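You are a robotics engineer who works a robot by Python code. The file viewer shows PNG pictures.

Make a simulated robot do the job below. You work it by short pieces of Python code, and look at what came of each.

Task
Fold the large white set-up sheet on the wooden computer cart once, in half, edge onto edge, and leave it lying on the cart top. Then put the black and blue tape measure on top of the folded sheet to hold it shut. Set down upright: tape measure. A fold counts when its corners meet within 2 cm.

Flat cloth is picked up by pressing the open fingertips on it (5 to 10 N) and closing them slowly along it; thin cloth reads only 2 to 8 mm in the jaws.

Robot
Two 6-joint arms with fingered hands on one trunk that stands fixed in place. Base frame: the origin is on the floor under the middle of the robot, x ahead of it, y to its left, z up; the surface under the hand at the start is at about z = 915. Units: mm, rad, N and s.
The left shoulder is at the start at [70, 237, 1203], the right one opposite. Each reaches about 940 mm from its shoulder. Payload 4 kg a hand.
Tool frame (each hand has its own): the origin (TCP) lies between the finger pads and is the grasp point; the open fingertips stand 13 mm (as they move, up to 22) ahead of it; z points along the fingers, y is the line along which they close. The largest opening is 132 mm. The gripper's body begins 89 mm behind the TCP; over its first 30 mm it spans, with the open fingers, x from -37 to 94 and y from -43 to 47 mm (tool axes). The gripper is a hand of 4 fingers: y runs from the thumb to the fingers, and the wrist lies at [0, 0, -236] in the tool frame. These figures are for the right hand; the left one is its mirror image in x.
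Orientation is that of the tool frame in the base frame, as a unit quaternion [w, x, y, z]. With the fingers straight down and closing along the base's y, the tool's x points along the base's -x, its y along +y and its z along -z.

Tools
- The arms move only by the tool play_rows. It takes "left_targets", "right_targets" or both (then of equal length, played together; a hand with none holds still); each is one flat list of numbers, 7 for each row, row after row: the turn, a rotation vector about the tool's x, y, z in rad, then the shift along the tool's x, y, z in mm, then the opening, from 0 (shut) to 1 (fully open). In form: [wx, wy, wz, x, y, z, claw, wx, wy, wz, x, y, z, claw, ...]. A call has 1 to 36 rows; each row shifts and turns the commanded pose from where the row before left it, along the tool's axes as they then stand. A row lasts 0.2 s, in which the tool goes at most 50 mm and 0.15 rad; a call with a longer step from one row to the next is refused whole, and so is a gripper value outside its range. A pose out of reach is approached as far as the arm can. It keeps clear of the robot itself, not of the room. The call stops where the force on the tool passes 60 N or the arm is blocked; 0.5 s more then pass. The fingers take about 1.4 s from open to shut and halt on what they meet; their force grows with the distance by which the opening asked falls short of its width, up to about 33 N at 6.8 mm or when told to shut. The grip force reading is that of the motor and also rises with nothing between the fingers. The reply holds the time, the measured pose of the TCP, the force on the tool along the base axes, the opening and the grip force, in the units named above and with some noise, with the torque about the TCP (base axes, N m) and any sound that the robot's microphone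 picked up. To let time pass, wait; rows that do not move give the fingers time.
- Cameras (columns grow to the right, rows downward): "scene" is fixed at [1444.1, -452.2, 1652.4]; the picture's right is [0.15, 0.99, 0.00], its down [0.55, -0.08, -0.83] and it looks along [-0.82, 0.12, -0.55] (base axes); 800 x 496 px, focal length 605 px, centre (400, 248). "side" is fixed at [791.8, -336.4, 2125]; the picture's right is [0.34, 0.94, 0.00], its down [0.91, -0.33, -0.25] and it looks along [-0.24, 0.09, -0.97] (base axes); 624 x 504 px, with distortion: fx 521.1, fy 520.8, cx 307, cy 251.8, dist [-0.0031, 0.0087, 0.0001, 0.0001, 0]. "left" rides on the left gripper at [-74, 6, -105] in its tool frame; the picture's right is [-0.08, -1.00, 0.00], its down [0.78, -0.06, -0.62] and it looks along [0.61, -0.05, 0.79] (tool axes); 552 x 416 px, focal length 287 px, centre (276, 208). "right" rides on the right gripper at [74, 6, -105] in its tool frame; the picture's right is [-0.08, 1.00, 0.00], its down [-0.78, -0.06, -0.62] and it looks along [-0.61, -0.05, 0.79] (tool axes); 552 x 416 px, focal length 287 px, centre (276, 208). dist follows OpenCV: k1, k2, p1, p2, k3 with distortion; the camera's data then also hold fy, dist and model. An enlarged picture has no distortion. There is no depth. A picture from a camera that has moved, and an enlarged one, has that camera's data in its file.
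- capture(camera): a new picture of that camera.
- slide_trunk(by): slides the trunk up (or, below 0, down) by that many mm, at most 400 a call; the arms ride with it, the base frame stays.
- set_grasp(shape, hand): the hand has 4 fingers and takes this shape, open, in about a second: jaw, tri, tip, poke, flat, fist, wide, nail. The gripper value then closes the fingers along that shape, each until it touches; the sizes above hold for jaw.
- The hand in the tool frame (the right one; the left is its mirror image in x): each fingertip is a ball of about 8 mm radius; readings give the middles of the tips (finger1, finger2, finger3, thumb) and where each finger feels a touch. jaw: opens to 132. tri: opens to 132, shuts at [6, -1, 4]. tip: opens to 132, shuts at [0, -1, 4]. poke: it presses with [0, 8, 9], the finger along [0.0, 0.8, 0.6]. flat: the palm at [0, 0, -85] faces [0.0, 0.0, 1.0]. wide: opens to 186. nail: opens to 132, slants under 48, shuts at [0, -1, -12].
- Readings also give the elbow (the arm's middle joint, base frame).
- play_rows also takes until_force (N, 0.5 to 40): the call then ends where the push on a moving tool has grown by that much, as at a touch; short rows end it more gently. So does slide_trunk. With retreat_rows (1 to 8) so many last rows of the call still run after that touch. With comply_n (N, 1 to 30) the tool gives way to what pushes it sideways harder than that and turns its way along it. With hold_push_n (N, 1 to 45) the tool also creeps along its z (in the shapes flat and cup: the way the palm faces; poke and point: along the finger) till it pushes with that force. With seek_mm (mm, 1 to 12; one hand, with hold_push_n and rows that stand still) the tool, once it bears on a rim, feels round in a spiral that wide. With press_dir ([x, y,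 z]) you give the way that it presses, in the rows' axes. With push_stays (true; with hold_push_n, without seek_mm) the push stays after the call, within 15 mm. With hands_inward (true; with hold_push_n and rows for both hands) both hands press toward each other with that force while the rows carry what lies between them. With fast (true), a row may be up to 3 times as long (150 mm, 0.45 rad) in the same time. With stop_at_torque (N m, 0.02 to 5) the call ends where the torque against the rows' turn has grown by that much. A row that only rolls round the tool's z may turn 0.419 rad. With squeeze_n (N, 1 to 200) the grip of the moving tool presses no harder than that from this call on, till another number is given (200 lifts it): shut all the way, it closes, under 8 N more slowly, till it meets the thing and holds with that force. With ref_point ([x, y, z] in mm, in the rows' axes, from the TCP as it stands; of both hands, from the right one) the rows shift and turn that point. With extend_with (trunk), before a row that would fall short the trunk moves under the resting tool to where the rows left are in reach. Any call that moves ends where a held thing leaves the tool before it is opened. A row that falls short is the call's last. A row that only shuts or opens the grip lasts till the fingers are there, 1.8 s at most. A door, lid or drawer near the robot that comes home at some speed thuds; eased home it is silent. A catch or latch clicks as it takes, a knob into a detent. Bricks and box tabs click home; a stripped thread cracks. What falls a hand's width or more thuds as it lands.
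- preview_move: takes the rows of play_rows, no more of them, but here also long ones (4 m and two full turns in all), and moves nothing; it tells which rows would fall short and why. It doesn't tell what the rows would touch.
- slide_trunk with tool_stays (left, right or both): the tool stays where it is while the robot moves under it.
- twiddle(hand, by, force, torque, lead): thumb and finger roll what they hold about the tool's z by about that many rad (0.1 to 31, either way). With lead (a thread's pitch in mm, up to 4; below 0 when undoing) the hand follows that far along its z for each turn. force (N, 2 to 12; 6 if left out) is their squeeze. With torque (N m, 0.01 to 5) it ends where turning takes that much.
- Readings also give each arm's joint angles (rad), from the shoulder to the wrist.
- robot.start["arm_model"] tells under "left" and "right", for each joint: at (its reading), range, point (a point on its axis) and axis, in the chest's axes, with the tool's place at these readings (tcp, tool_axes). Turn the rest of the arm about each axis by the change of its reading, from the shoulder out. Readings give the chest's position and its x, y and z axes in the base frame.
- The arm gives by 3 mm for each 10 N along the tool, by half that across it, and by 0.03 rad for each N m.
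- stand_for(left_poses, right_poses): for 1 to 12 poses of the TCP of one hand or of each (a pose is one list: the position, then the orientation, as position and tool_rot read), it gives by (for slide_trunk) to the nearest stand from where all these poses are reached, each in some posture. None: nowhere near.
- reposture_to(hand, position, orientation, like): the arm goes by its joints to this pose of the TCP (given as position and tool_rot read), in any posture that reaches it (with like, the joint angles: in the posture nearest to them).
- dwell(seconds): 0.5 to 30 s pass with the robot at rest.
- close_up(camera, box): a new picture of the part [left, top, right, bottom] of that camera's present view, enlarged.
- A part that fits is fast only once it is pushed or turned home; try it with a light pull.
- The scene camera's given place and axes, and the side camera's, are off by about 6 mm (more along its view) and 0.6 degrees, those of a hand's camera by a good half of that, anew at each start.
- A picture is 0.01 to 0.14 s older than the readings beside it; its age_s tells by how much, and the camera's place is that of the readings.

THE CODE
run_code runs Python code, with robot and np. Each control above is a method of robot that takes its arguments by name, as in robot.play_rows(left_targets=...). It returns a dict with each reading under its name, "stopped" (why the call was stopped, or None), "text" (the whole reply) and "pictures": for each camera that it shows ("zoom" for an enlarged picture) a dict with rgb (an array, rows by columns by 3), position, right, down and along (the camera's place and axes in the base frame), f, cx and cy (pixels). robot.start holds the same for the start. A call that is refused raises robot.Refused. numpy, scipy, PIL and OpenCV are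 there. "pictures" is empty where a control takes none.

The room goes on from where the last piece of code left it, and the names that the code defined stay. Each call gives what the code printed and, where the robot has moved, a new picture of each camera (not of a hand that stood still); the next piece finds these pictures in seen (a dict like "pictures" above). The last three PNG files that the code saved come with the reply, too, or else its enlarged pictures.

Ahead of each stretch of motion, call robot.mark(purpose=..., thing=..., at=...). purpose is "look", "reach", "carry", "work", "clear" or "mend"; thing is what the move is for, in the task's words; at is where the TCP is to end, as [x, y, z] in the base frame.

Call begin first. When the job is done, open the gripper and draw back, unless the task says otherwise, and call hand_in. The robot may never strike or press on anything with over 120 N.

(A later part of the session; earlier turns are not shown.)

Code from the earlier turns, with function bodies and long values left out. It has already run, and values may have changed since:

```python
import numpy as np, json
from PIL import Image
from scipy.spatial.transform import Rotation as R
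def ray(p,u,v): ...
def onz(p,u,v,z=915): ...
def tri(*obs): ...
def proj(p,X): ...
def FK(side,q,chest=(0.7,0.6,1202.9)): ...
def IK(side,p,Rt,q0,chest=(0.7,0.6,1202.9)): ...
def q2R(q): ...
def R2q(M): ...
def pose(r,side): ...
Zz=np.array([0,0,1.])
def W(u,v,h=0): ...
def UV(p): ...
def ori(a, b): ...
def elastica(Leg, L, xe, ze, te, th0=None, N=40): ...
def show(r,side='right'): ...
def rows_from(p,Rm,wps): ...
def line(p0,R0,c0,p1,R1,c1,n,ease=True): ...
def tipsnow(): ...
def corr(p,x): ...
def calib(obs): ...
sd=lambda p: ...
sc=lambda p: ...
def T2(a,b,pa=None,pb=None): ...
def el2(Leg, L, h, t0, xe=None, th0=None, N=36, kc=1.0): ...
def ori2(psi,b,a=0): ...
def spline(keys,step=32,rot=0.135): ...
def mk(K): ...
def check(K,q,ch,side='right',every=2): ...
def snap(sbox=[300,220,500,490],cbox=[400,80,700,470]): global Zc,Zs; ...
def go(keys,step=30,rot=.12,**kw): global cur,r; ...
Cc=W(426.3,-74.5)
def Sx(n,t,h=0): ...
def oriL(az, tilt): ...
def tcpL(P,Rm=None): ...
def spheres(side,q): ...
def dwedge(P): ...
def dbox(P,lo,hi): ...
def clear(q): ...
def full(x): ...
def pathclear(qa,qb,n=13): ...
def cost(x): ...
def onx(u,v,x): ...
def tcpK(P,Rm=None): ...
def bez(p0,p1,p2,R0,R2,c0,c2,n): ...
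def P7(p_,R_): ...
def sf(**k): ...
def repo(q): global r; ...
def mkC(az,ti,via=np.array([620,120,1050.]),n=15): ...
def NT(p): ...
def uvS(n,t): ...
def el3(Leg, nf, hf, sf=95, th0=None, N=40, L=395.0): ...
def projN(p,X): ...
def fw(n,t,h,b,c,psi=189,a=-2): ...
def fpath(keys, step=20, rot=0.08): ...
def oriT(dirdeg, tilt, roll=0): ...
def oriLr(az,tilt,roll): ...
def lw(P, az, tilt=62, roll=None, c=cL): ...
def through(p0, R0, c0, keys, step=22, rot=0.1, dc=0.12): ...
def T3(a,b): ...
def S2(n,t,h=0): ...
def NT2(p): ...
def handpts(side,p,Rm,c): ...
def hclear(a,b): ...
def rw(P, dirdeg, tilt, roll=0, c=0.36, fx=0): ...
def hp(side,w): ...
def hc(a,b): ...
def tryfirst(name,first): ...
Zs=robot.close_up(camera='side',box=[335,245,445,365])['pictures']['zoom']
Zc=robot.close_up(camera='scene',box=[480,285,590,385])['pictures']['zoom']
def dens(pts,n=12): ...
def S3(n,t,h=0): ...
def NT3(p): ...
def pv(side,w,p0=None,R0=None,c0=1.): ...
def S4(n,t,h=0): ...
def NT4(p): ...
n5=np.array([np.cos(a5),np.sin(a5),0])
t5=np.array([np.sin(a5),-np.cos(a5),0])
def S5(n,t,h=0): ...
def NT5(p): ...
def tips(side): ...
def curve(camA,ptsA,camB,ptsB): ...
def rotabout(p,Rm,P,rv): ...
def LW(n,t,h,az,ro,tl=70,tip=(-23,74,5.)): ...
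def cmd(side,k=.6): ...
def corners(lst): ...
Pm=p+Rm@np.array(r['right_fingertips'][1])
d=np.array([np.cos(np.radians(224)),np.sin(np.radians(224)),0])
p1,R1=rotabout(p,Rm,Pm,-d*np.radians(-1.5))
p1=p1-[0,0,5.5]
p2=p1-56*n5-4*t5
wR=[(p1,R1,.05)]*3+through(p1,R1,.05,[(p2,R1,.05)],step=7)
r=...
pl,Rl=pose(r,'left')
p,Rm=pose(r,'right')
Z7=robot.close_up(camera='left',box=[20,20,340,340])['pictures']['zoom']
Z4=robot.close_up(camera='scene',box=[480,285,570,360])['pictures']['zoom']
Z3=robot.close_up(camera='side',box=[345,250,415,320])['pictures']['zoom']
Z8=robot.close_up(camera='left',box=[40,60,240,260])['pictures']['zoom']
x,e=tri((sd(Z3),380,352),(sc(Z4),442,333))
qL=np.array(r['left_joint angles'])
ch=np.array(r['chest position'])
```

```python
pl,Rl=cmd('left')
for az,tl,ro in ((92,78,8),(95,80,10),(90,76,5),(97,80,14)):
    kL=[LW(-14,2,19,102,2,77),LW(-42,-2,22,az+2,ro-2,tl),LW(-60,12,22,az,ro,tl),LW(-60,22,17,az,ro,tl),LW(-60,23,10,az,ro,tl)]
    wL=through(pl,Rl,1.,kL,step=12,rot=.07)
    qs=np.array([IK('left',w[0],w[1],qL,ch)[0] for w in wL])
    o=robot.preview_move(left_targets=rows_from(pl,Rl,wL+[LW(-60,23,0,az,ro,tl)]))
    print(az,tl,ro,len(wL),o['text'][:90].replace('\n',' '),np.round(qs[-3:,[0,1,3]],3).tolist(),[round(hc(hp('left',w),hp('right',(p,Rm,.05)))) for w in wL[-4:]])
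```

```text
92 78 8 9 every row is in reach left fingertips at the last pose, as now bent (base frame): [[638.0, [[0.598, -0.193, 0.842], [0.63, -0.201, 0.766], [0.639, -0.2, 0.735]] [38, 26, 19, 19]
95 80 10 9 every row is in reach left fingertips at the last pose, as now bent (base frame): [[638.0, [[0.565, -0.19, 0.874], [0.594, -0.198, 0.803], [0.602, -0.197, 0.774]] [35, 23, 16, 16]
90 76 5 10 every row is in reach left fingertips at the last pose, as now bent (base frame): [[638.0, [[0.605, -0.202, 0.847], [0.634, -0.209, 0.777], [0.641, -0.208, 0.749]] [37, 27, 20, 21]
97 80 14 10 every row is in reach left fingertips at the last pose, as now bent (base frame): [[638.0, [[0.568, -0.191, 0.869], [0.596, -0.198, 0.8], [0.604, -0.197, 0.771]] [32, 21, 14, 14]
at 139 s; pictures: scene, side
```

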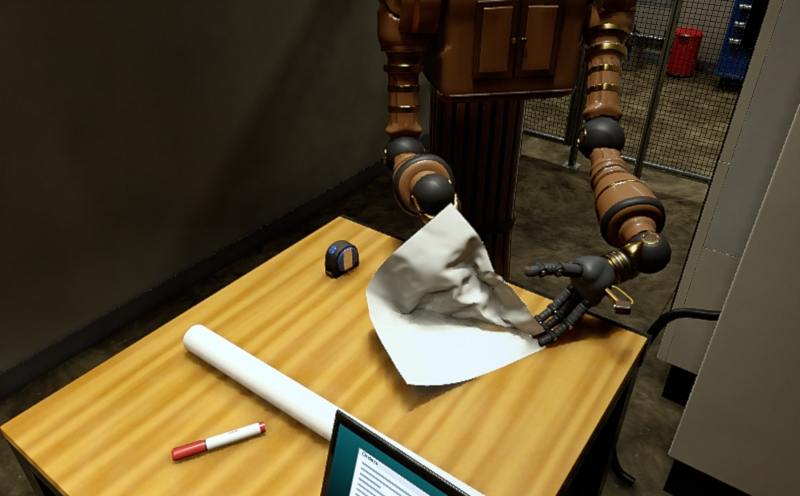

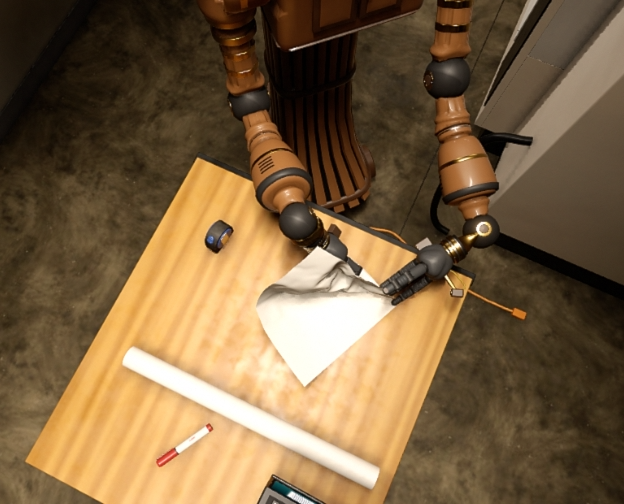

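```python
az,tl,ro=92,78,9
kL=[LW(-14,1,18,102,2,77),LW(-42,-3,22,az+2,ro-2,tl),LW(-61,12,23,az,ro,tl),LW(-61,23,17,az,ro,tl),LW(-61,24,9.5,az,ro,tl)]
wL=through(pl,Rl,1.,kL,step=12,rot=.07)
robot.mark(purpose='work',thing='set-up sheet',at=[float(x) for x in wL[-1][0]])
r=robot.play_rows(left_targets=rows_from(pl,Rl,wL)); pl,Rl=pose(r,'left'); print(tips('left'),r['left_wrist_force'],'short' in r['text'],r['stopped'])
f0=tips('left')[0]
if 'short' not in r['text'] and abs(f0[1]-24)<4 and f0[2]<16:
    r=robot.play_rows(left_targets=[0,0,0,0,0,0,1.]*4,hold_push_n=9,press_dir=[float(x) for x in Rl.T@-Zz],push_stays=True)
show(r,'left'); show(r,'right'); print(tips('left'),tips('right'),[l for l in r['text'].split('\n') if 'touch' in l])
Z7=robot.close_up(camera='left',box=[0,0,340,340])['pictures']['zoom']; Image.fromarray(Z7['rgb']).save('z7.png')
snap([250,230,440,420],[340,190,600,420])
```

```text
[array([-62.2,  22.3,  12.2]), array([-83.2,  13.8,  14.2]), array([-104.8,    5.5,   18.9]), array([-72.1,  51.5, 158.9])] [-0.7, -0.2, -0.6] False None
t 143.7 stopped None uvh [329.5  -33.34  80.6 ] z [ 0.01 -0.98 -0.22] F [-0.3, 0.9, 6.7] T [0.12, -0.04, 0.05] gap 131.5 grip 0.1
  q [0.62, -0.202, 0.0, 0.757, -1.93, 1.377, -1.555] tips [[-22.7, 69.0, 6.9], [-0.6, 72.9, 6.0], [23.9, 73.3, 4.7], [0.4, -75.8, 4.0]] chest [-1.3, 2.0, 1406.0]
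t 143.7 stopped None uvh [269.75 -37.28  20.2 ] z [ 0.43  0.37 -0.83] F [0.3, 0.1, 10.0] T [0.05, 0.21, -0.03] gap 5.2 grip 0.1
  q [0.131, 0.031, 0.0, 1.749, -2.73, 1.415, -0.742] tips [[22.7, 10.8, 6.2], [-0.7, 11.5, 5.2], [-22.8, 10.8, 6.0], [0.2, -13.9, 4.8]] chest [-1.3, 2.0, 1406.0]
[array([-61.2,  24.2,   9.1]), array([-81.7,  15. ,   9. ]), array([-104. ,    5.4,   12.7]), array([-71.7,  51.2, 152.8])] [array([-128.1,   71.9,    9.8]), array([-137.7,   50.5,    9.4]), array([-144.7,   29.5,    8.3]), array([-118.2,   43.3,   24.1])] ['left_touch: [[-28.0, 76.7, 14.0], -, -, -]']
at 144 s; pictures: scene, left, side, z7.png, z2.png, z0.png
```

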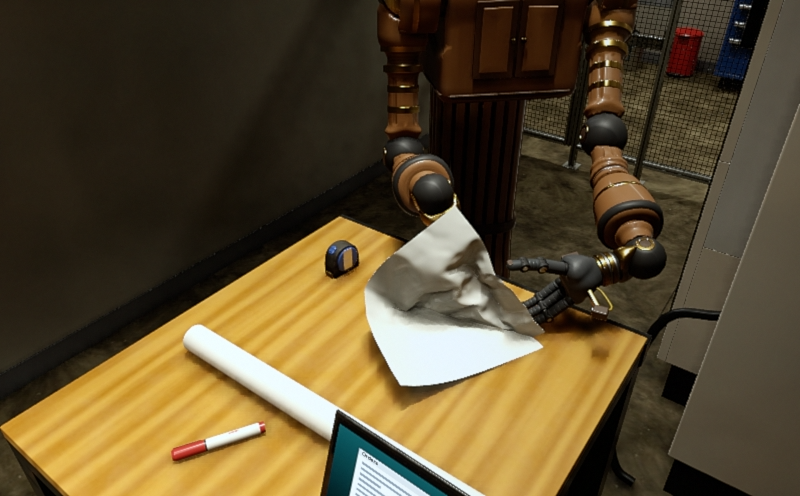

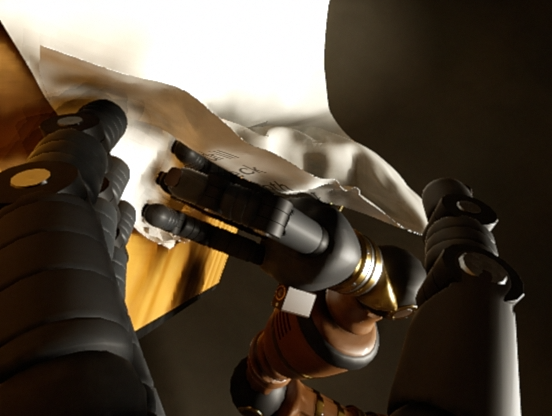

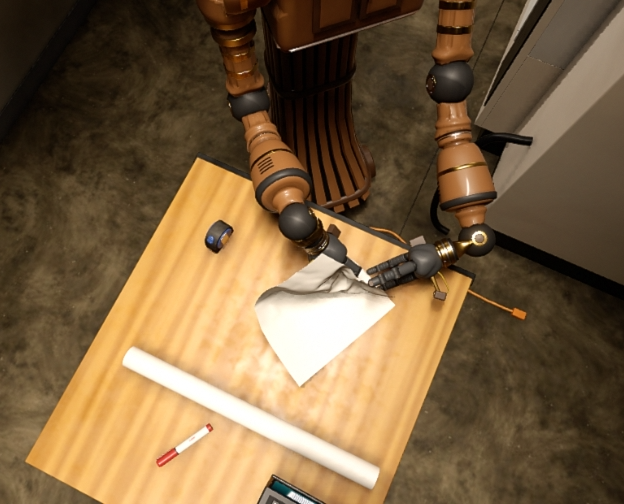

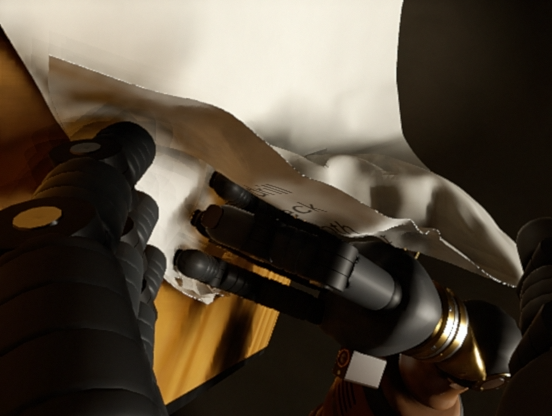

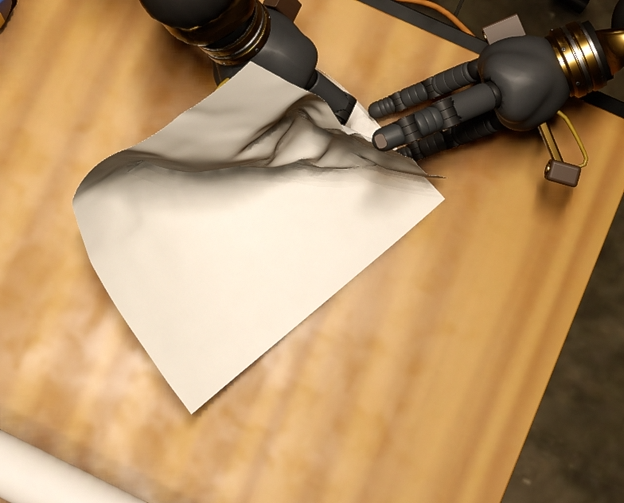

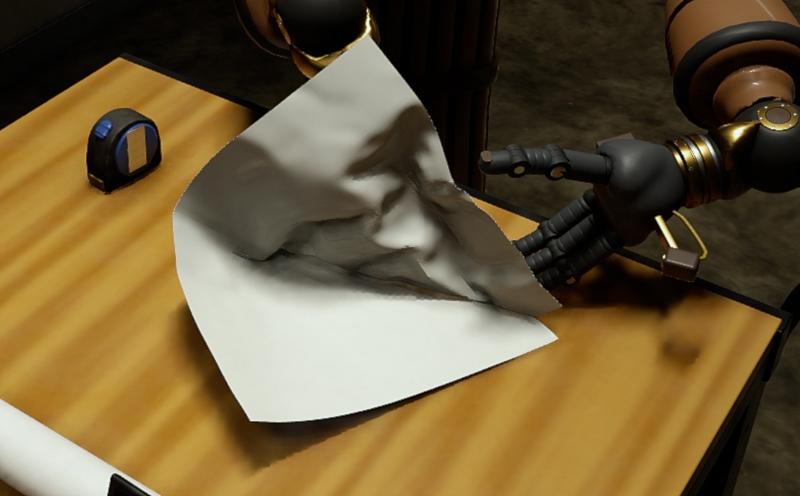

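```python
K=corners([('C',(445,199),(558,340)),('D',(444,177),(563,306)),('B',(192,414),(250,420)),('A',(252,61),(368,36))])
print([np.round(NT5(onz(sd(Zs),*a,916)),1) for a in [(400,237),(350,280)]])
p,Rm=cmd('right'); pl,Rl=pose(r,'left'); qR=np.array(r['right_joint angles']); oL=hp('left',(pl,Rl,1.))
for d,t_ in ((34,38),(28,40),(24,40)):
    o=[]
    for P in ((-150,54,24),(-150,50,8),(-232,42,8)):
        w=rw(S5(*P),d,t_,0,.78,0); q=IK('right',w[0],w[1],qR,ch); o.append((np.round(q[0][[0,1,3,4,5]],2).tolist(),round(q[1],1),round(hc(oL,hp('right',w))),round(hc(oL,hp('right',(w[0],w[1],.45))))))
    print(d,t_,o)
```

```text
C [-8.4 17.2  0.2] 0.6
D [-21.1   7.5  23.2] 1.9
B [-22.4 306.3  49.9] 0.5
A [-176.8  103.3  231.2] 0.8
[array([-10.9,  69.9,   1. ]), array([-13.5, 128.4,   1. ])]
34 38 [([0.17, -0.02, 1.81, -2.81, 1.42], np.float64(0.0), -3, -2), ([0.16, -0.03, 1.78, -2.81, 1.38], np.float64(0.0), 9, 11), ([-0.06, 0.06, 2.02, -2.74, 1.39], np.float64(0.0), 61, 60)]
28 40 [([0.14, -0.04, 1.84, -2.86, 1.35], np.float64(0.3), -4, -2), ([0.12, -0.05, 1.81, -2.86, 1.31], np.float64(1.0), 7, 9), ([-0.09, 0.04, 2.05, -2.8, 1.33], np.float64(0.0), 67, 65)]
24 40 [([0.13, -0.03, 1.84, -2.86, 1.33], np.float64(7.2), -5, -3), ([0.11, -0.04, 1.82, -2.86, 1.29], np.float64(7.9), 6, 8), ([-0.1, 0.01, 2.06, -2.86, 1.31], np.float64(0.1), 69, 67)]
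at 144 s; pictures: none, as the robot has not moved
```

```python
p,Rm=pose(r,'right')
Pm=p+Rm@np.array(r['right_fingertips'][1]); d=np.array([np.cos(np.radians(224)),np.sin(np.radians(224)),0])
p1=p+[0,0,1.5]
p2,R2=rotabout(p1,Rm,Pm,Zz*np.radians(-8)); p2=p2-78*n5-6*t5
wR=through(p1,Rm,.05,[(p2,R2,.05)],step=10)
o=robot.preview_move(right_targets=rows_from(p,Rm,wR)); print(len(wR),o['text'][:60])
if o['text'].startswith('every row'):
    robot.mark(purpose='work',thing='set-up sheet',at=[float(x) for x in p2])
    r=robot.play_rows(right_targets=rows_from(p,Rm,wR),hold_push_n=6,press_dir=[float(x) for x in Rm.T@-Zz],push_stays=True)
    show(r,'left'); show(r,'right'); pl,Rl=pose(r,'left'); p,Rm=pose(r,'right')
    print(tips('left'),tips('right'),'short' in r['text'])
    Z7=robot.close_up(camera='left',box=[0,0,340,340])['pictures']['zoom']; Image.fromarray(Z7['rgb']).save('z7.png')
    snap([230,200,440,420],[340,170,600,420])
```

```text
9 every row is in reach
right fingertips at the last pose, as 
t 146.1 stopped None uvh [325.36 -31.31  83.1 ] z [ 0.01 -0.98 -0.2 ] F [-2.2, -3.6, 9.7] T [-0.3, 0.07, -0.04] gap 130.8 grip 0.1
  q [0.623, -0.204, 0.0, 0.75, -1.916, 1.382, -1.555] tips [[-23.2, 72.9, 5.2], [-0.3, 74.7, 4.9], [23.9, 73.3, 4.7], [0.4, -75.8, 4.0]] chest [-1.2, -0.5, 1406.4]
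t 146.1 stopped None uvh [199.27 -72.49  21.8 ] z [ 0.48  0.3  -0.82] F [2.9, 1.0, 6.4] T [0.03, 0.06, 0.06] gap 6.4 grip 0.0
  q [-0.101, 0.086, 0.0, 2.009, -2.756, 1.379, -0.581] tips [[22.6, 9.5, 4.9], [-0.2, 15.2, 6.0], [-23.8, 14.3, 6.0], [0.2, -13.9, 4.8]] chest [-1.2, -0.5, 1406.4]
[array([-64. ,  26.3,   7.9]), array([-85.2,  17.7,   9.9]), array([-107.4,    9.5,   15.2]), array([-74.2,  54. , 155.6])] [array([-209.7,   67.7,   13.4]), array([-218.9,   46.7,    8.3]), array([-223.6,   23.5,    7.8]), array([-196.3,   41. ,   25.7])] False
at 147 s; pictures: scene, right, left, side, z7.png, z2.png, z0.png
```

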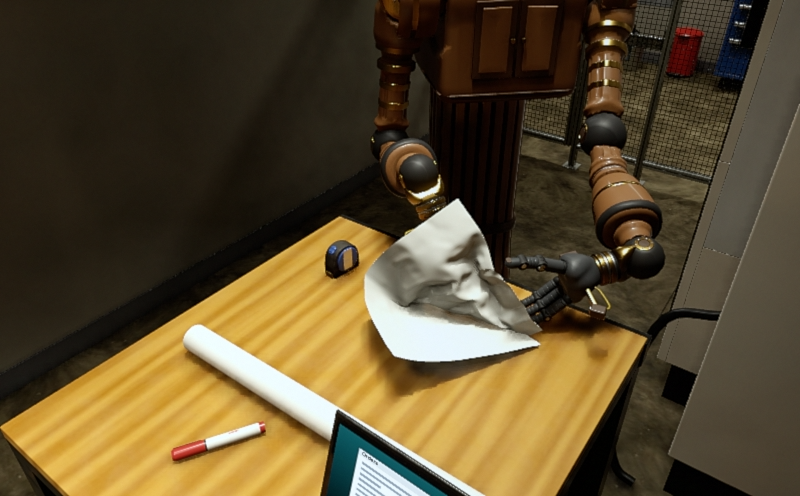

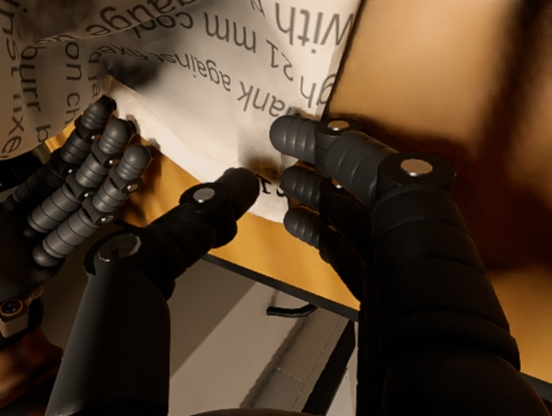

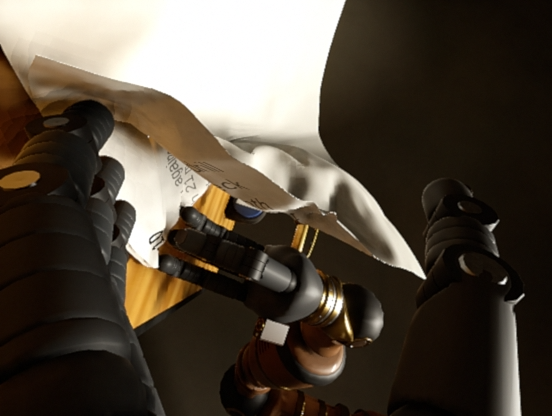

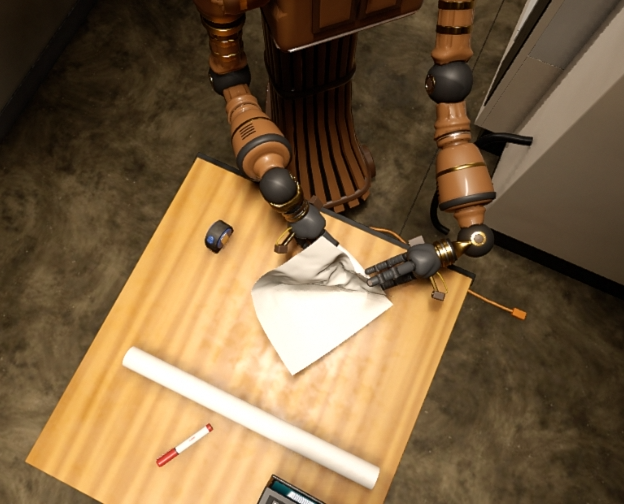

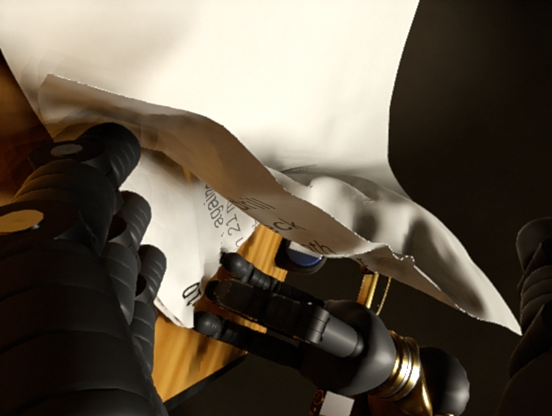

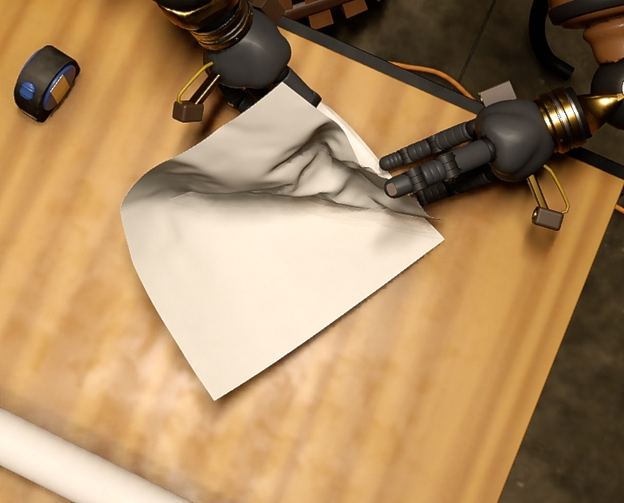

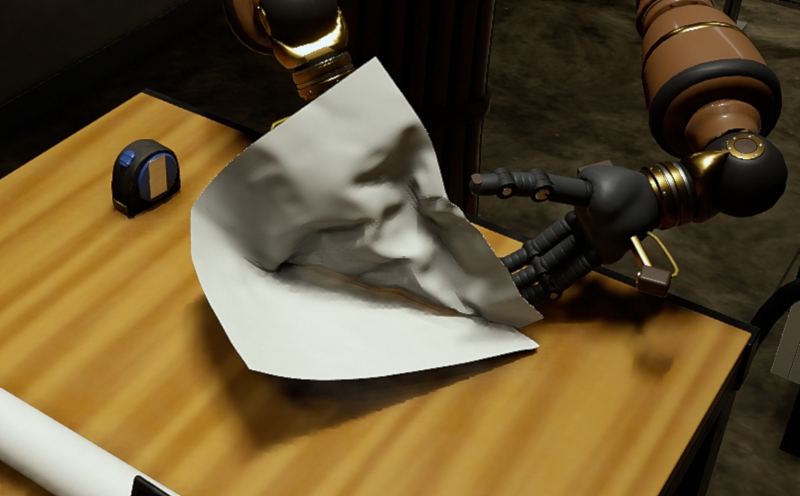

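```python
K=corners([('C',(444,239),(539,348)),('D',(440,219),(543,318)),('B',(215,401),(250,369)),('A',(283,84),(376,57)),('loopB',(121,208),(192,212))])
p,Rm=cmd('right'); pl,Rl=pose(r,'left'); qR=np.array(r['right_joint angles']); oL=hp('left',(pl,Rl,1.))
def pair(o,a):
    D_=np.linalg.norm(o[0][:,None]-a[0][None],axis=2)-o[1][:,None]-a[1][None]; i,j=np.unravel_index(D_.argmin(),D_.shape); return int(D_.min()),int(i),int(j)
for P,d,t_ in (((-215,58,26),36,33),((-185,66,8),36,33),((-150,95,8),34,33),((-110,150,8),32,33),((-70,205,8),28,33),((-35,255,8),24,34)):
    w=rw(S5(*P),d,t_,0,.66,0); q=IK('right',w[0],w[1],qR,ch); print(P,np.round(q[0],2),round(q[1],1),pair(oL,hp('right',w)),'thumb',np.round(NT5(w[0]+w[1]@np.array([0,-54,4.]))))
Z5=robot.close_up(camera='right',box=[100,0,400,250])['pictures']['zoom']; Image.fromarray(Z5['rgb']).save('z5.png')
```

```text
C [-13.4  21.    3.5] 0.4
D [-28.2  11.2  23.4] 3.2
B [-48.5 301.7  86.7] 0.3
A [-201.6   79.9  228.5] 0.5
loopB [-241.1  248.1   97.8] 0.3
(-215, 58, 26) [ 0.06  0.07  0.    1.96 -2.76  1.53 -0.53] 0.0 (53, 27, 32) thumb [-129.   38.   84.]
(-185, 66, 8) [ 0.12  0.04  0.    1.83 -2.77  1.47 -0.57] 0.0 (35, 27, 33) thumb [-99.  46.  66.]
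(-150, 95, 8) [ 0.23  0.07  0.    1.69 -2.76  1.43 -0.55] 0.0 (25, 27, 33) thumb [-64.  78.  66.]
(-110, 150, 8) [ 0.39  0.13  0.    1.45 -2.71  1.36 -0.56] 0.0 (57, 27, 40) thumb [-23. 136.  66.]
(-70, 205, 8) [ 0.57  0.17  0.    1.17 -2.69  1.26 -0.58] 0.0 (79, 27, 40) thumb [ 18. 197.  66.]
(-35, 255, 8) [ 0.75  0.19  0.    0.85 -2.67  1.11 -0.62] 0.0 (124, 27, 40) thumb [ 52. 253.  68.]
at 147 s; pictures: z5.png
```

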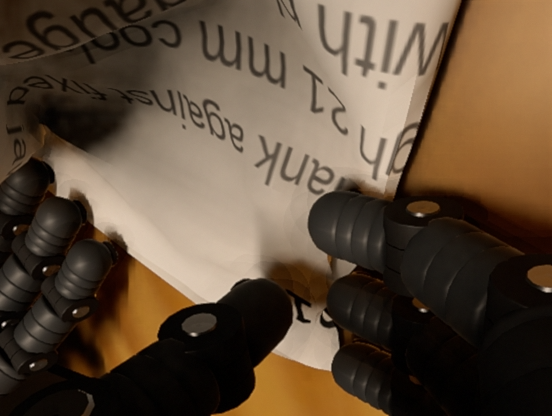

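```python
kR=[rw(S5(-218,50,22),36,33,0,.25,0),rw(S5(-205,58,26),36,33,0,.66,0),rw(S5(-192,63,20),36,33,0,.66,0),rw(S5(-188,65,11),36,33,0,.66,0)]
wR=through(p,Rm,.05,kR,step=9,rot=.1,dc=.12)
robot.mark(purpose='work',thing='set-up sheet',at=[float(x) for x in wR[-1][0]])
r=robot.play_rows(right_targets=rows_from(p,Rm,wR)); p,Rm=pose(r,'right'); print(len(wR),tips('right'),r['right_wrist_force'],'short' in r['text'])
Z5=robot.close_up(camera='right',box=[0,0,552,416])['pictures']['zoom']; Image.fromarray(Z5['rgb']).save('z5.png')
snap([230,200,440,420],[340,170,600,420])
```

```text
11 [array([-188. ,   88.8,   11.2]), array([-188. ,   64.5,   13.8]), array([-194.2,   43. ,   12.5]), array([-105. ,   45.2,   70.7])] [-2.7, -0.9, 4.9] False
at 151 s; pictures: scene, right, left, side, z5.png, z2.png, z0.png
```

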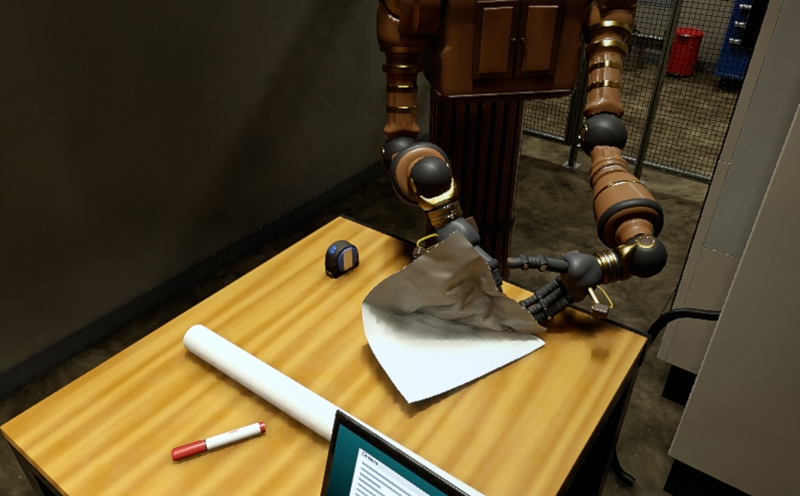

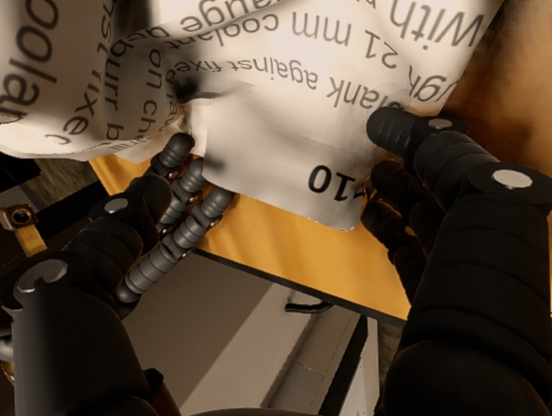

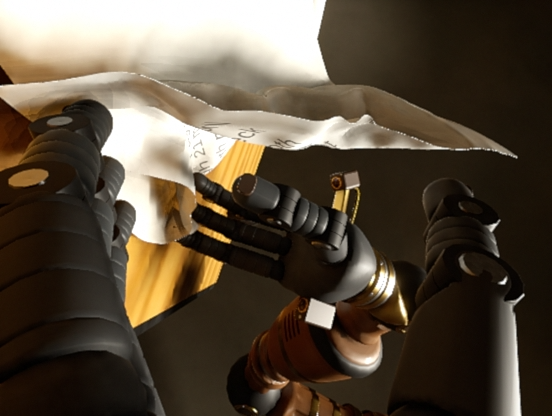

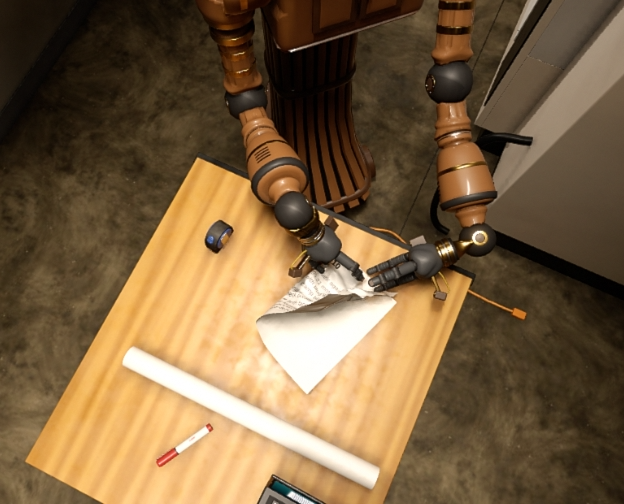

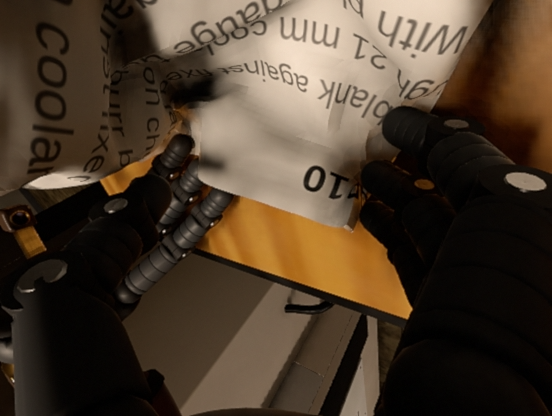

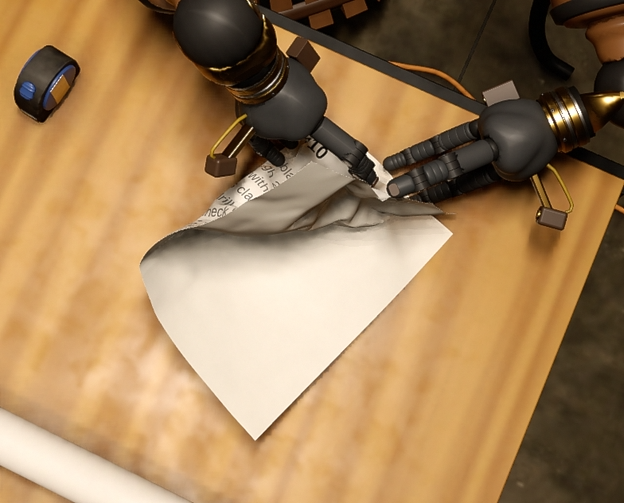

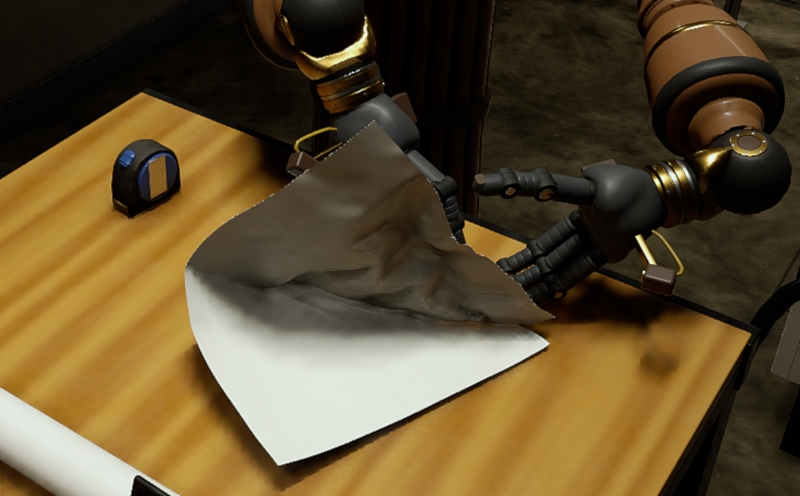

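```python
p,Rm=cmd('right'); pl,Rl=pose(r,'left'); oL=hp('left',(pl,Rl,1.))
c=.66
kR=[rw(S5(-207,63,10),36,33,0,c,0),rw(S5(-209,65,34),36,33,0,c,0),rw(S5(-190,80,52),35,33,0,c,0),rw(S5(-172,92,48),34,33,0,c,0)]
wR=through(p,Rm,c,kR,step=13,rot=.1)
g=[pair(oL,hp('right',b))[0] for b in wR]; print(g)
robot.mark(purpose='mend',thing='set-up sheet',at=[float(x) for x in wR[-1][0]])
r=robot.play_rows(right_targets=rows_from(p,Rm,wR)); p,Rm=pose(r,'right'); print(len(wR),tips('right'),r['right_wrist_force'],'short' in r['text'])
snap([230,200,440,420],[340,170,600,420])
```

```text
[40, 43, 51, 47, 39, 27, 20, 16, 16]
9 [array([-167.2,  113.2,   48.6]), array([-170.6,   90.1,   48.4]), array([-173.9,   67.5,   48.9]), array([-86.2,  73.5, 109.2])] [0.5, -0.7, 0.5] False
at 155 s; pictures: scene, right, side, z2.png, z0.png
```

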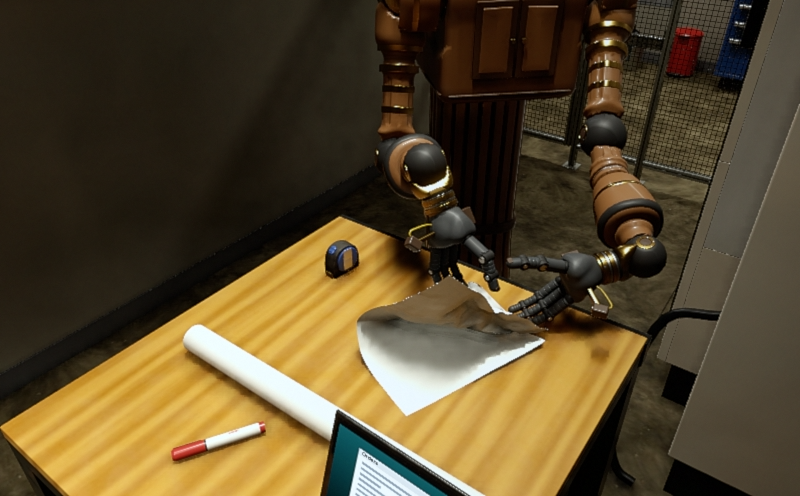

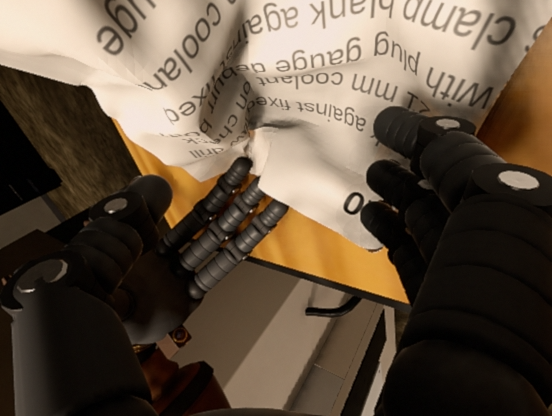

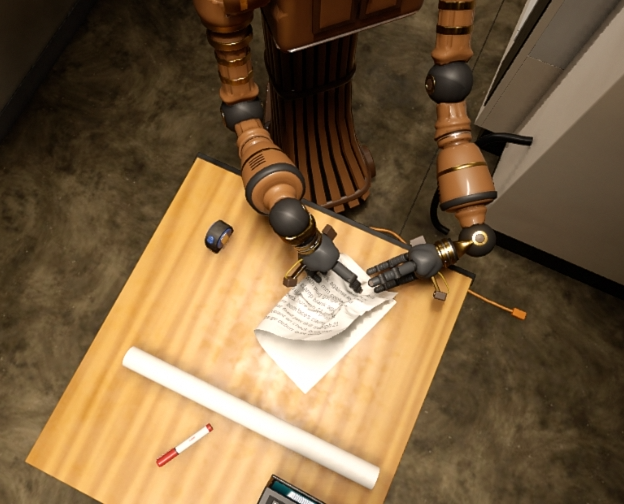

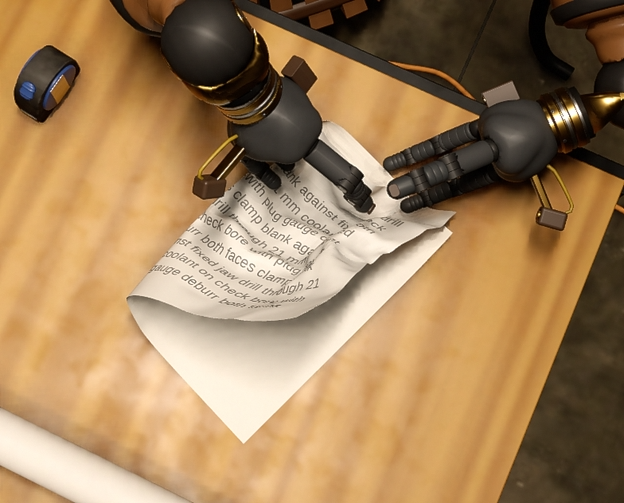

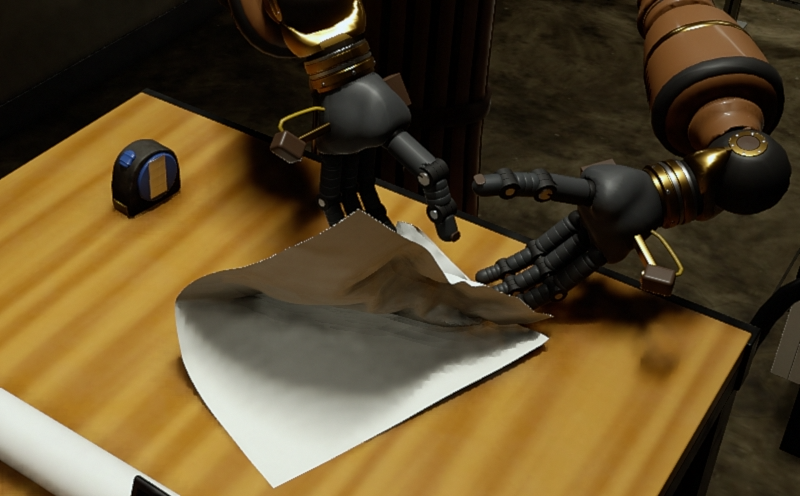

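```python
K=corners([('C',(453,232),(549,338)),('D',(456,211),(552,316)),('B',(244,443),(275,487)),('loopB',(127,298),(176,302)),('knot',(331,122),(400,222))])
for h in (110,130,150,170): x=onz(sc(Zc),360,210,915+h); print(h,np.round(NT5(x)),np.round(proj(sd(Zs),x)))
Z7=robot.close_up(camera='left',box=[0,0,420,340])['pictures']['zoom']; Image.fromarray(Z7['rgb']).save('z7.png')
Z3=robot.close_up(camera='side',box=[285,245,405,365])['pictures']['zoom']; Image.fromarray(Z3['rgb']).save('z3.png')
```

```text
C [-12.4  11.2  11.7] 0.6
D [-25.8  -3.7  20.9] 1.0
B [ -2.2 307.4   1. ] 0.3
loopB [-178.5  299.6   59.4] 0.0
knot [-181.5   40.1   45.4] 11.4
110 [-151.  126.  110.] [279. 189.]
130 [-129.  143.  130.] [283. 214.]
150 [-107.  160.  150.] [286. 241.]
170 [-85. 177. 170.] [290. 268.]
at 155 s; pictures: z7.png, z3.png
```

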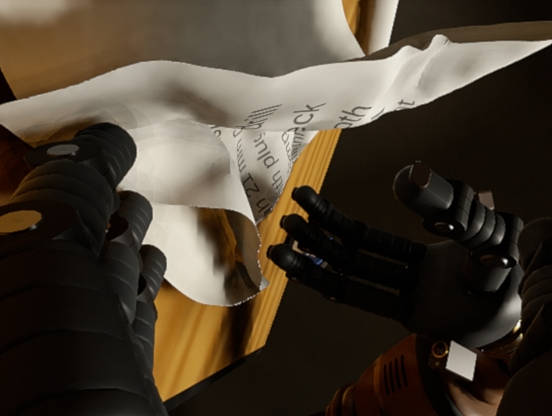

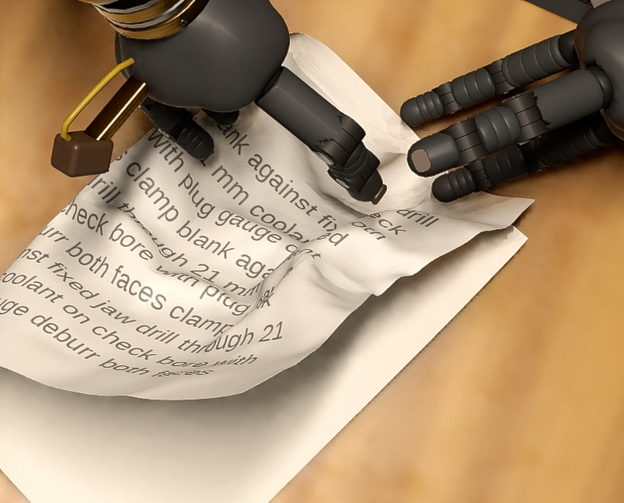

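```python
p,Rm=pose(r,'right'); c=.66
kR=[rw(S5(-163,96,28),34,33,0,c,0),rw(S5(-160,100,9.5),34,33,0,c,0)]
wR=through(p,Rm,c,kR,step=14,rot=.1)
robot.mark(purpose='work',thing='set-up sheet',at=[float(x) for x in rw(S5(-105,172,8),31,33,0,c,0)[0]])
r=robot.play_rows(right_targets=rows_from(p,Rm,wR)); p,Rm=pose(r,'right'); print(tips('right'),r['right_wrist_force'])
w0=(p-[0,0,2.5],Rm,c); dz=w0[0][2]-rw(S5(-160,100,8),34,33,0,c,0)[0][2]
kR=[rw(S5(-135,138,8+dz),32,33,0,c,0),rw(S5(-105,172,8+dz),31,33,0,c,0)]
wR=[w0]+through(*w0,kR,step=13,rot=.1)
print([pair(oL,hp('right',b))[0] for b in wR])
r=robot.play_rows(right_targets=rows_from(p,Rm,wR),hold_push_n=5,press_dir=[float(x) for x in Rm.T@-Zz],push_stays=True)
show(r,'right'); p,Rm=pose(r,'right'); print(tips('right'),'short' in r['text'],[l for l in r['text'].split('\n') if 'touch' in l])
Z7=robot.close_up(camera='left',box=[0,0,420,340])['pictures']['zoom']; Image.fromarray(Z7['rgb']).save('z7.png')
snap([230,220,440,430],[340,210,600,440])
```

```text
[array([-156.2,  124. ,   10.8]), array([-161.4,  100.6,   10. ]), array([-164.7,   78. ,   10.6]), array([-76.5,  83.9,  70.1])] [-0.5, 0.8, 1.5]
[36, 38, 43, 50, 58, 66, 71, 71, 71, 71]
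t 159.3 stopped None uvh [283.26  94.41  42.  ] z [ 0.46  0.28 -0.84] F [-2.7, 6.0, 5.1] T [0.08, 0.24, -0.12] gap 87.2 grip 0.1
  q [0.421, 0.159, 0.0, 1.41, -2.684, 1.354, -0.557] tips [[23.2, 49.9, 5.5], [0.1, 51.7, 4.9], [-22.4, 51.5, 6.5], [-0.5, -53.0, 3.8]] chest [-1.1, 1.4, 1405.5]
[array([-101.9,  192.1,   10.3]), array([-107.1,  169.5,   10.1]), array([-109.3,  147. ,    9. ]), array([-20.3, 156.8,  67.3])] False ['left_touch: [[-27.7, 78.3, 11.7], -, -, -]']
at 160 s; pictures: scene, right, side, z7.png, z2.png, z0.png
```

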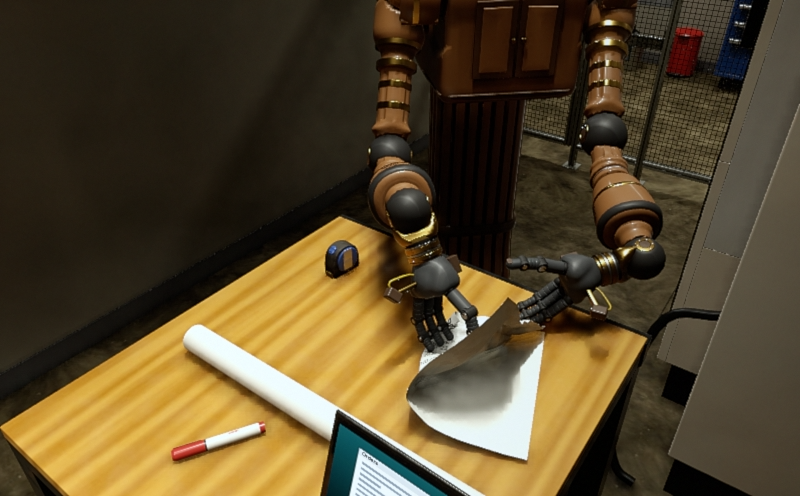

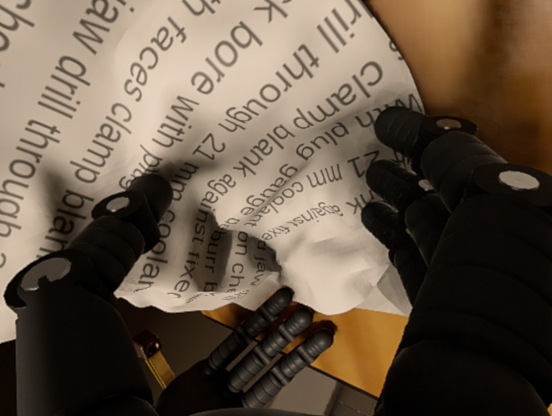

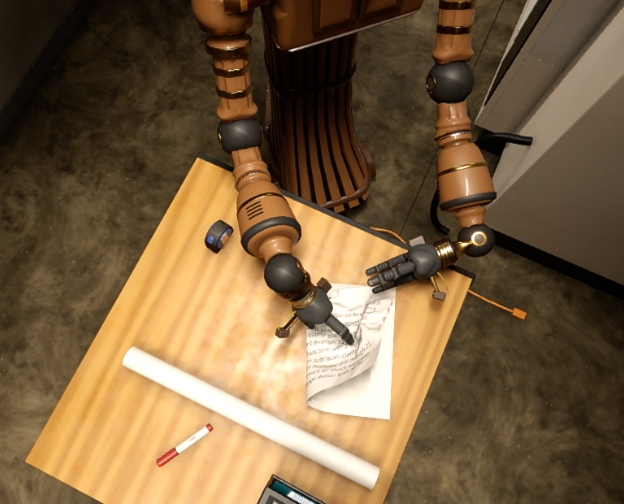

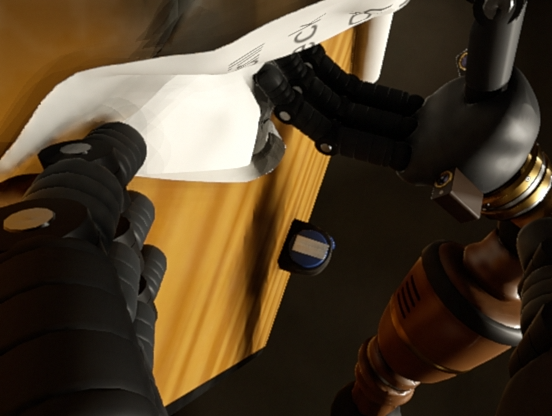

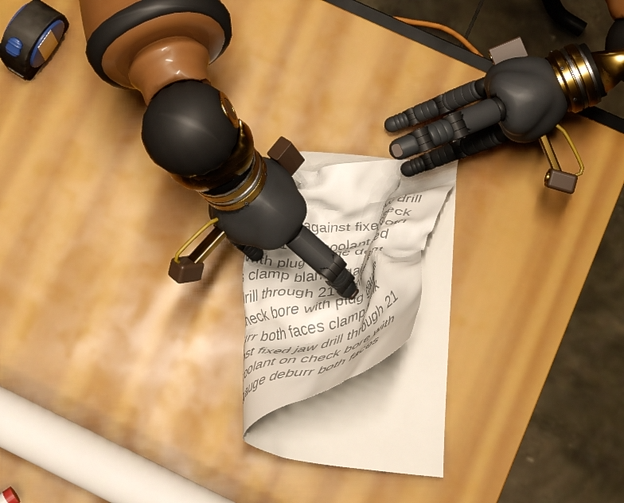

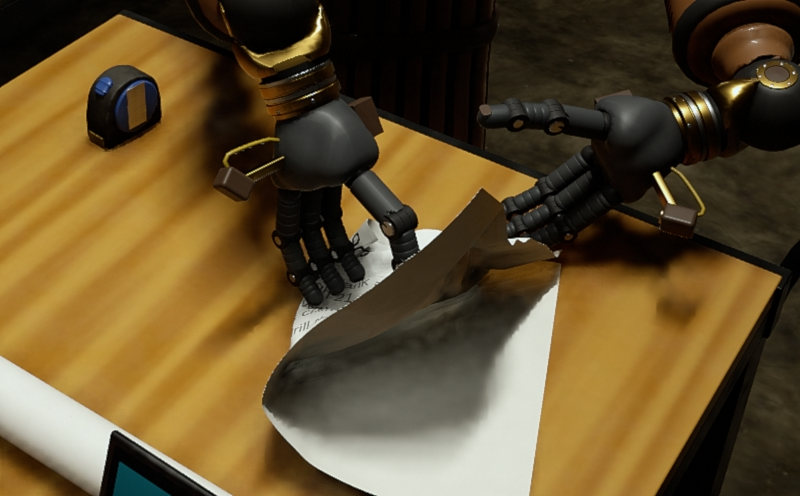

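```python
C6=onz(sd(Zs),458,160,920); B6=onz(sd(Zs),443,477,917); print(C6,B6,np.linalg.norm(C6-B6),UV(B6))
def setframe(C,B):
    global Cc,nc,tc
    Cc=np.array([C[0],C[1],915.]); tc=np.array([B[0]-C[0],B[1]-C[1],0.]); tc/=np.linalg.norm(tc); nc=np.array([-tc[1],tc[0],0.]); print('n dir',np.degrees(np.arctan2(nc[1],nc[0])))
def Sc(n,t,h=0): return Cc+n*nc+t*tc+h*Zz
def NTc(p): d=np.array(p)-Cc; return np.array([d@nc,d@tc,p[2]-915])
setframe(C6,B6)
print(tips('left'),tips('right'))
print('fold',[np.round(NTc(onz(sd(Zs),*a,915+h))) for a,h in [((243,255),6),((243,300),12),((243,370),25),((245,440),40),((305,152),20)]])
K=corners([('loopB',(245,440),(263,402))])
Z5=robot.close_up(camera='right',box=[230,60,500,340])['pictures']['zoom']; Image.fromarray(Z5['rgb']).save('z5.png')
Z3=robot.close_up(camera='side',box=[310,265,410,365])['pictures']['zoom']; Image.fromarray(Z3['rgb']).save('z3.png')
Z4=robot.close_up(camera='scene',box=[420,285,560,385])['pictures']['zoom']; Image.fromarray(Z4['rgb']).save('z4.png')
```

```text
[644.95 -64.64 920.  ] [ 916.31 -189.88  917.  ] 298.87885168422616 [477.94 225.15   2.  ]
n dir 65.22501375369083
[array([-44.9,  13. ,   9. ]), array([-54.8,  -8.5,  10.1]), array([-65. , -29.1,  14.7]), array([-71. ,  25.3, 155.3])] [array([-186.7,  108.7,   10.3]), array([-175.2,   88.6,   10.1]), array([-161.7,   70.6,    9. ]), array([-102.6,  137.9,   67.3])]
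fold [array([-203.,  112.,    6.]), array([-199.,  155.,   12.]), array([-193.,  220.,   25.]), array([-186.,  281.,   40.]), array([-151.,    8.,   20.])]
loopB [-186.1  280.7   65. ] 0.5
at 160 s; pictures: z5.png, z3.png, z4.png
```

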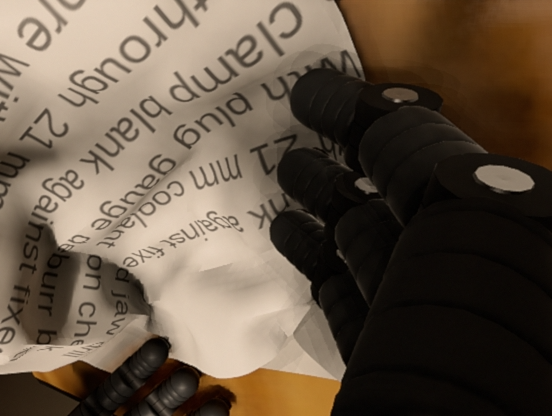

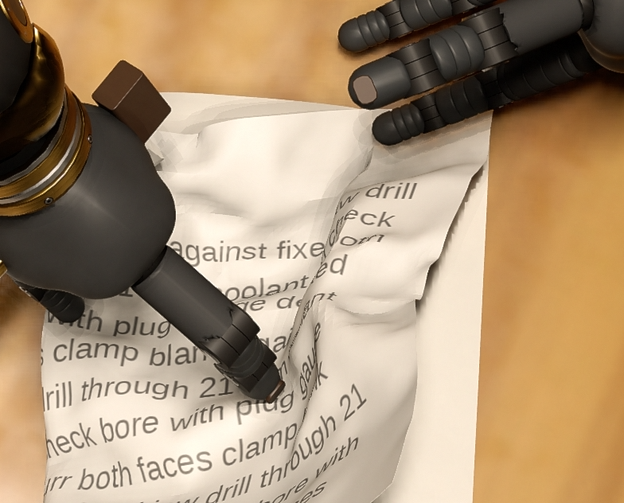

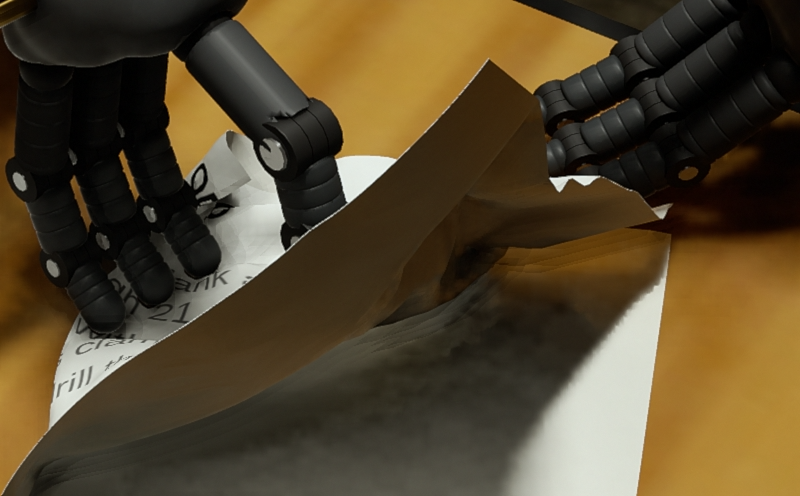

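```python
pl,Rl=pose(r,'left'); p,Rm=pose(r,'right'); c=.66
P0=pl+Rl@np.array([-27.7,78.3,11.7]); Pm=p+Rm@np.array(r['right_fingertips'][1]); print(P0,Pm,np.linalg.norm((Pm-P0)[:2]))
off=Rm.T@(Pm-p); wR=[]
N=13; v=np.minimum(1,np.minimum((np.arange(N)+.6)/2.2,(N-np.arange(N)-.4)/2.2)); s=np.cumsum(v)/v.sum()
for f in s:
    Q=R.from_rotvec(Zz*np.radians(-57*f)).as_matrix(); d=Q@(Pm-P0); d[:2]*=1-.02*min(1,3*f); M=R.from_rotvec(Zz*np.radians(4*f)).as_matrix()@Rm
    wR.append((P0+d-M@off+[0,0,1.5],M,c))
oL=hp('left',(pl,Rl,1.)); print([pair(oL,hp('right',b))[0] for b in wR]); qR=np.array(r['right_joint angles']); print(np.round(IK('right',*wR[-1][:2],qR,ch)[0],2))
o=robot.preview_move(right_targets=rows_from(p,Rm,wR)); print(o['text'][:60])
if o['text'].startswith('every row'):
    robot.mark(purpose='mend',thing='set-up sheet',at=[float(x) for x in wR[-1][0]])
    r=robot.play_rows(right_targets=rows_from(p,Rm,wR),hold_push_n=2.5,press_dir=[float(x) for x in Rm.T@-Zz],push_stays=True)
    show(r,'right'); p,Rm=pose(r,'right'); print('short' in r['text'])
    Z7=robot.close_up(camera='left',box=[0,0,420,340])['pictures']['zoom']; Image.fromarray(Z7['rgb']).save('z7.png')
    snap([210,200,420,410],[300,190,580,430])
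```

```text
[ 641.51 -115.12  915.72] [ 651.99 -260.82  925.07] 146.0730177760868
[70, 73, 78, 71, 64, 57, 51, 47, 44, 42, 42, 43, 44]
[ 0.1   0.06  0.    1.87 -2.76  1.49 -0.54]
every row is in reach
right fingertips at the last pose, as 
t 163.1 stopped None uvh [238.73 -34.96  42.1 ] z [ 0.45  0.31 -0.84] F [0.5, -1.7, 3.5] T [-0.03, 0.05, -0.08] gap 86.2 grip 0.0
  q [0.084, 0.061, 0.0, 1.885, -2.773, 1.478, -0.538] tips [[23.3, 50.8, 5.1], [0.1, 51.7, 4.9], [-23.0, 53.8, 5.1], [-0.5, -53.0, 3.8]] chest [-0.2, -0.7, 1408.2]
False
at 163 s; pictures: scene, right, left, side, z7.png, z2.png, z0.png
```

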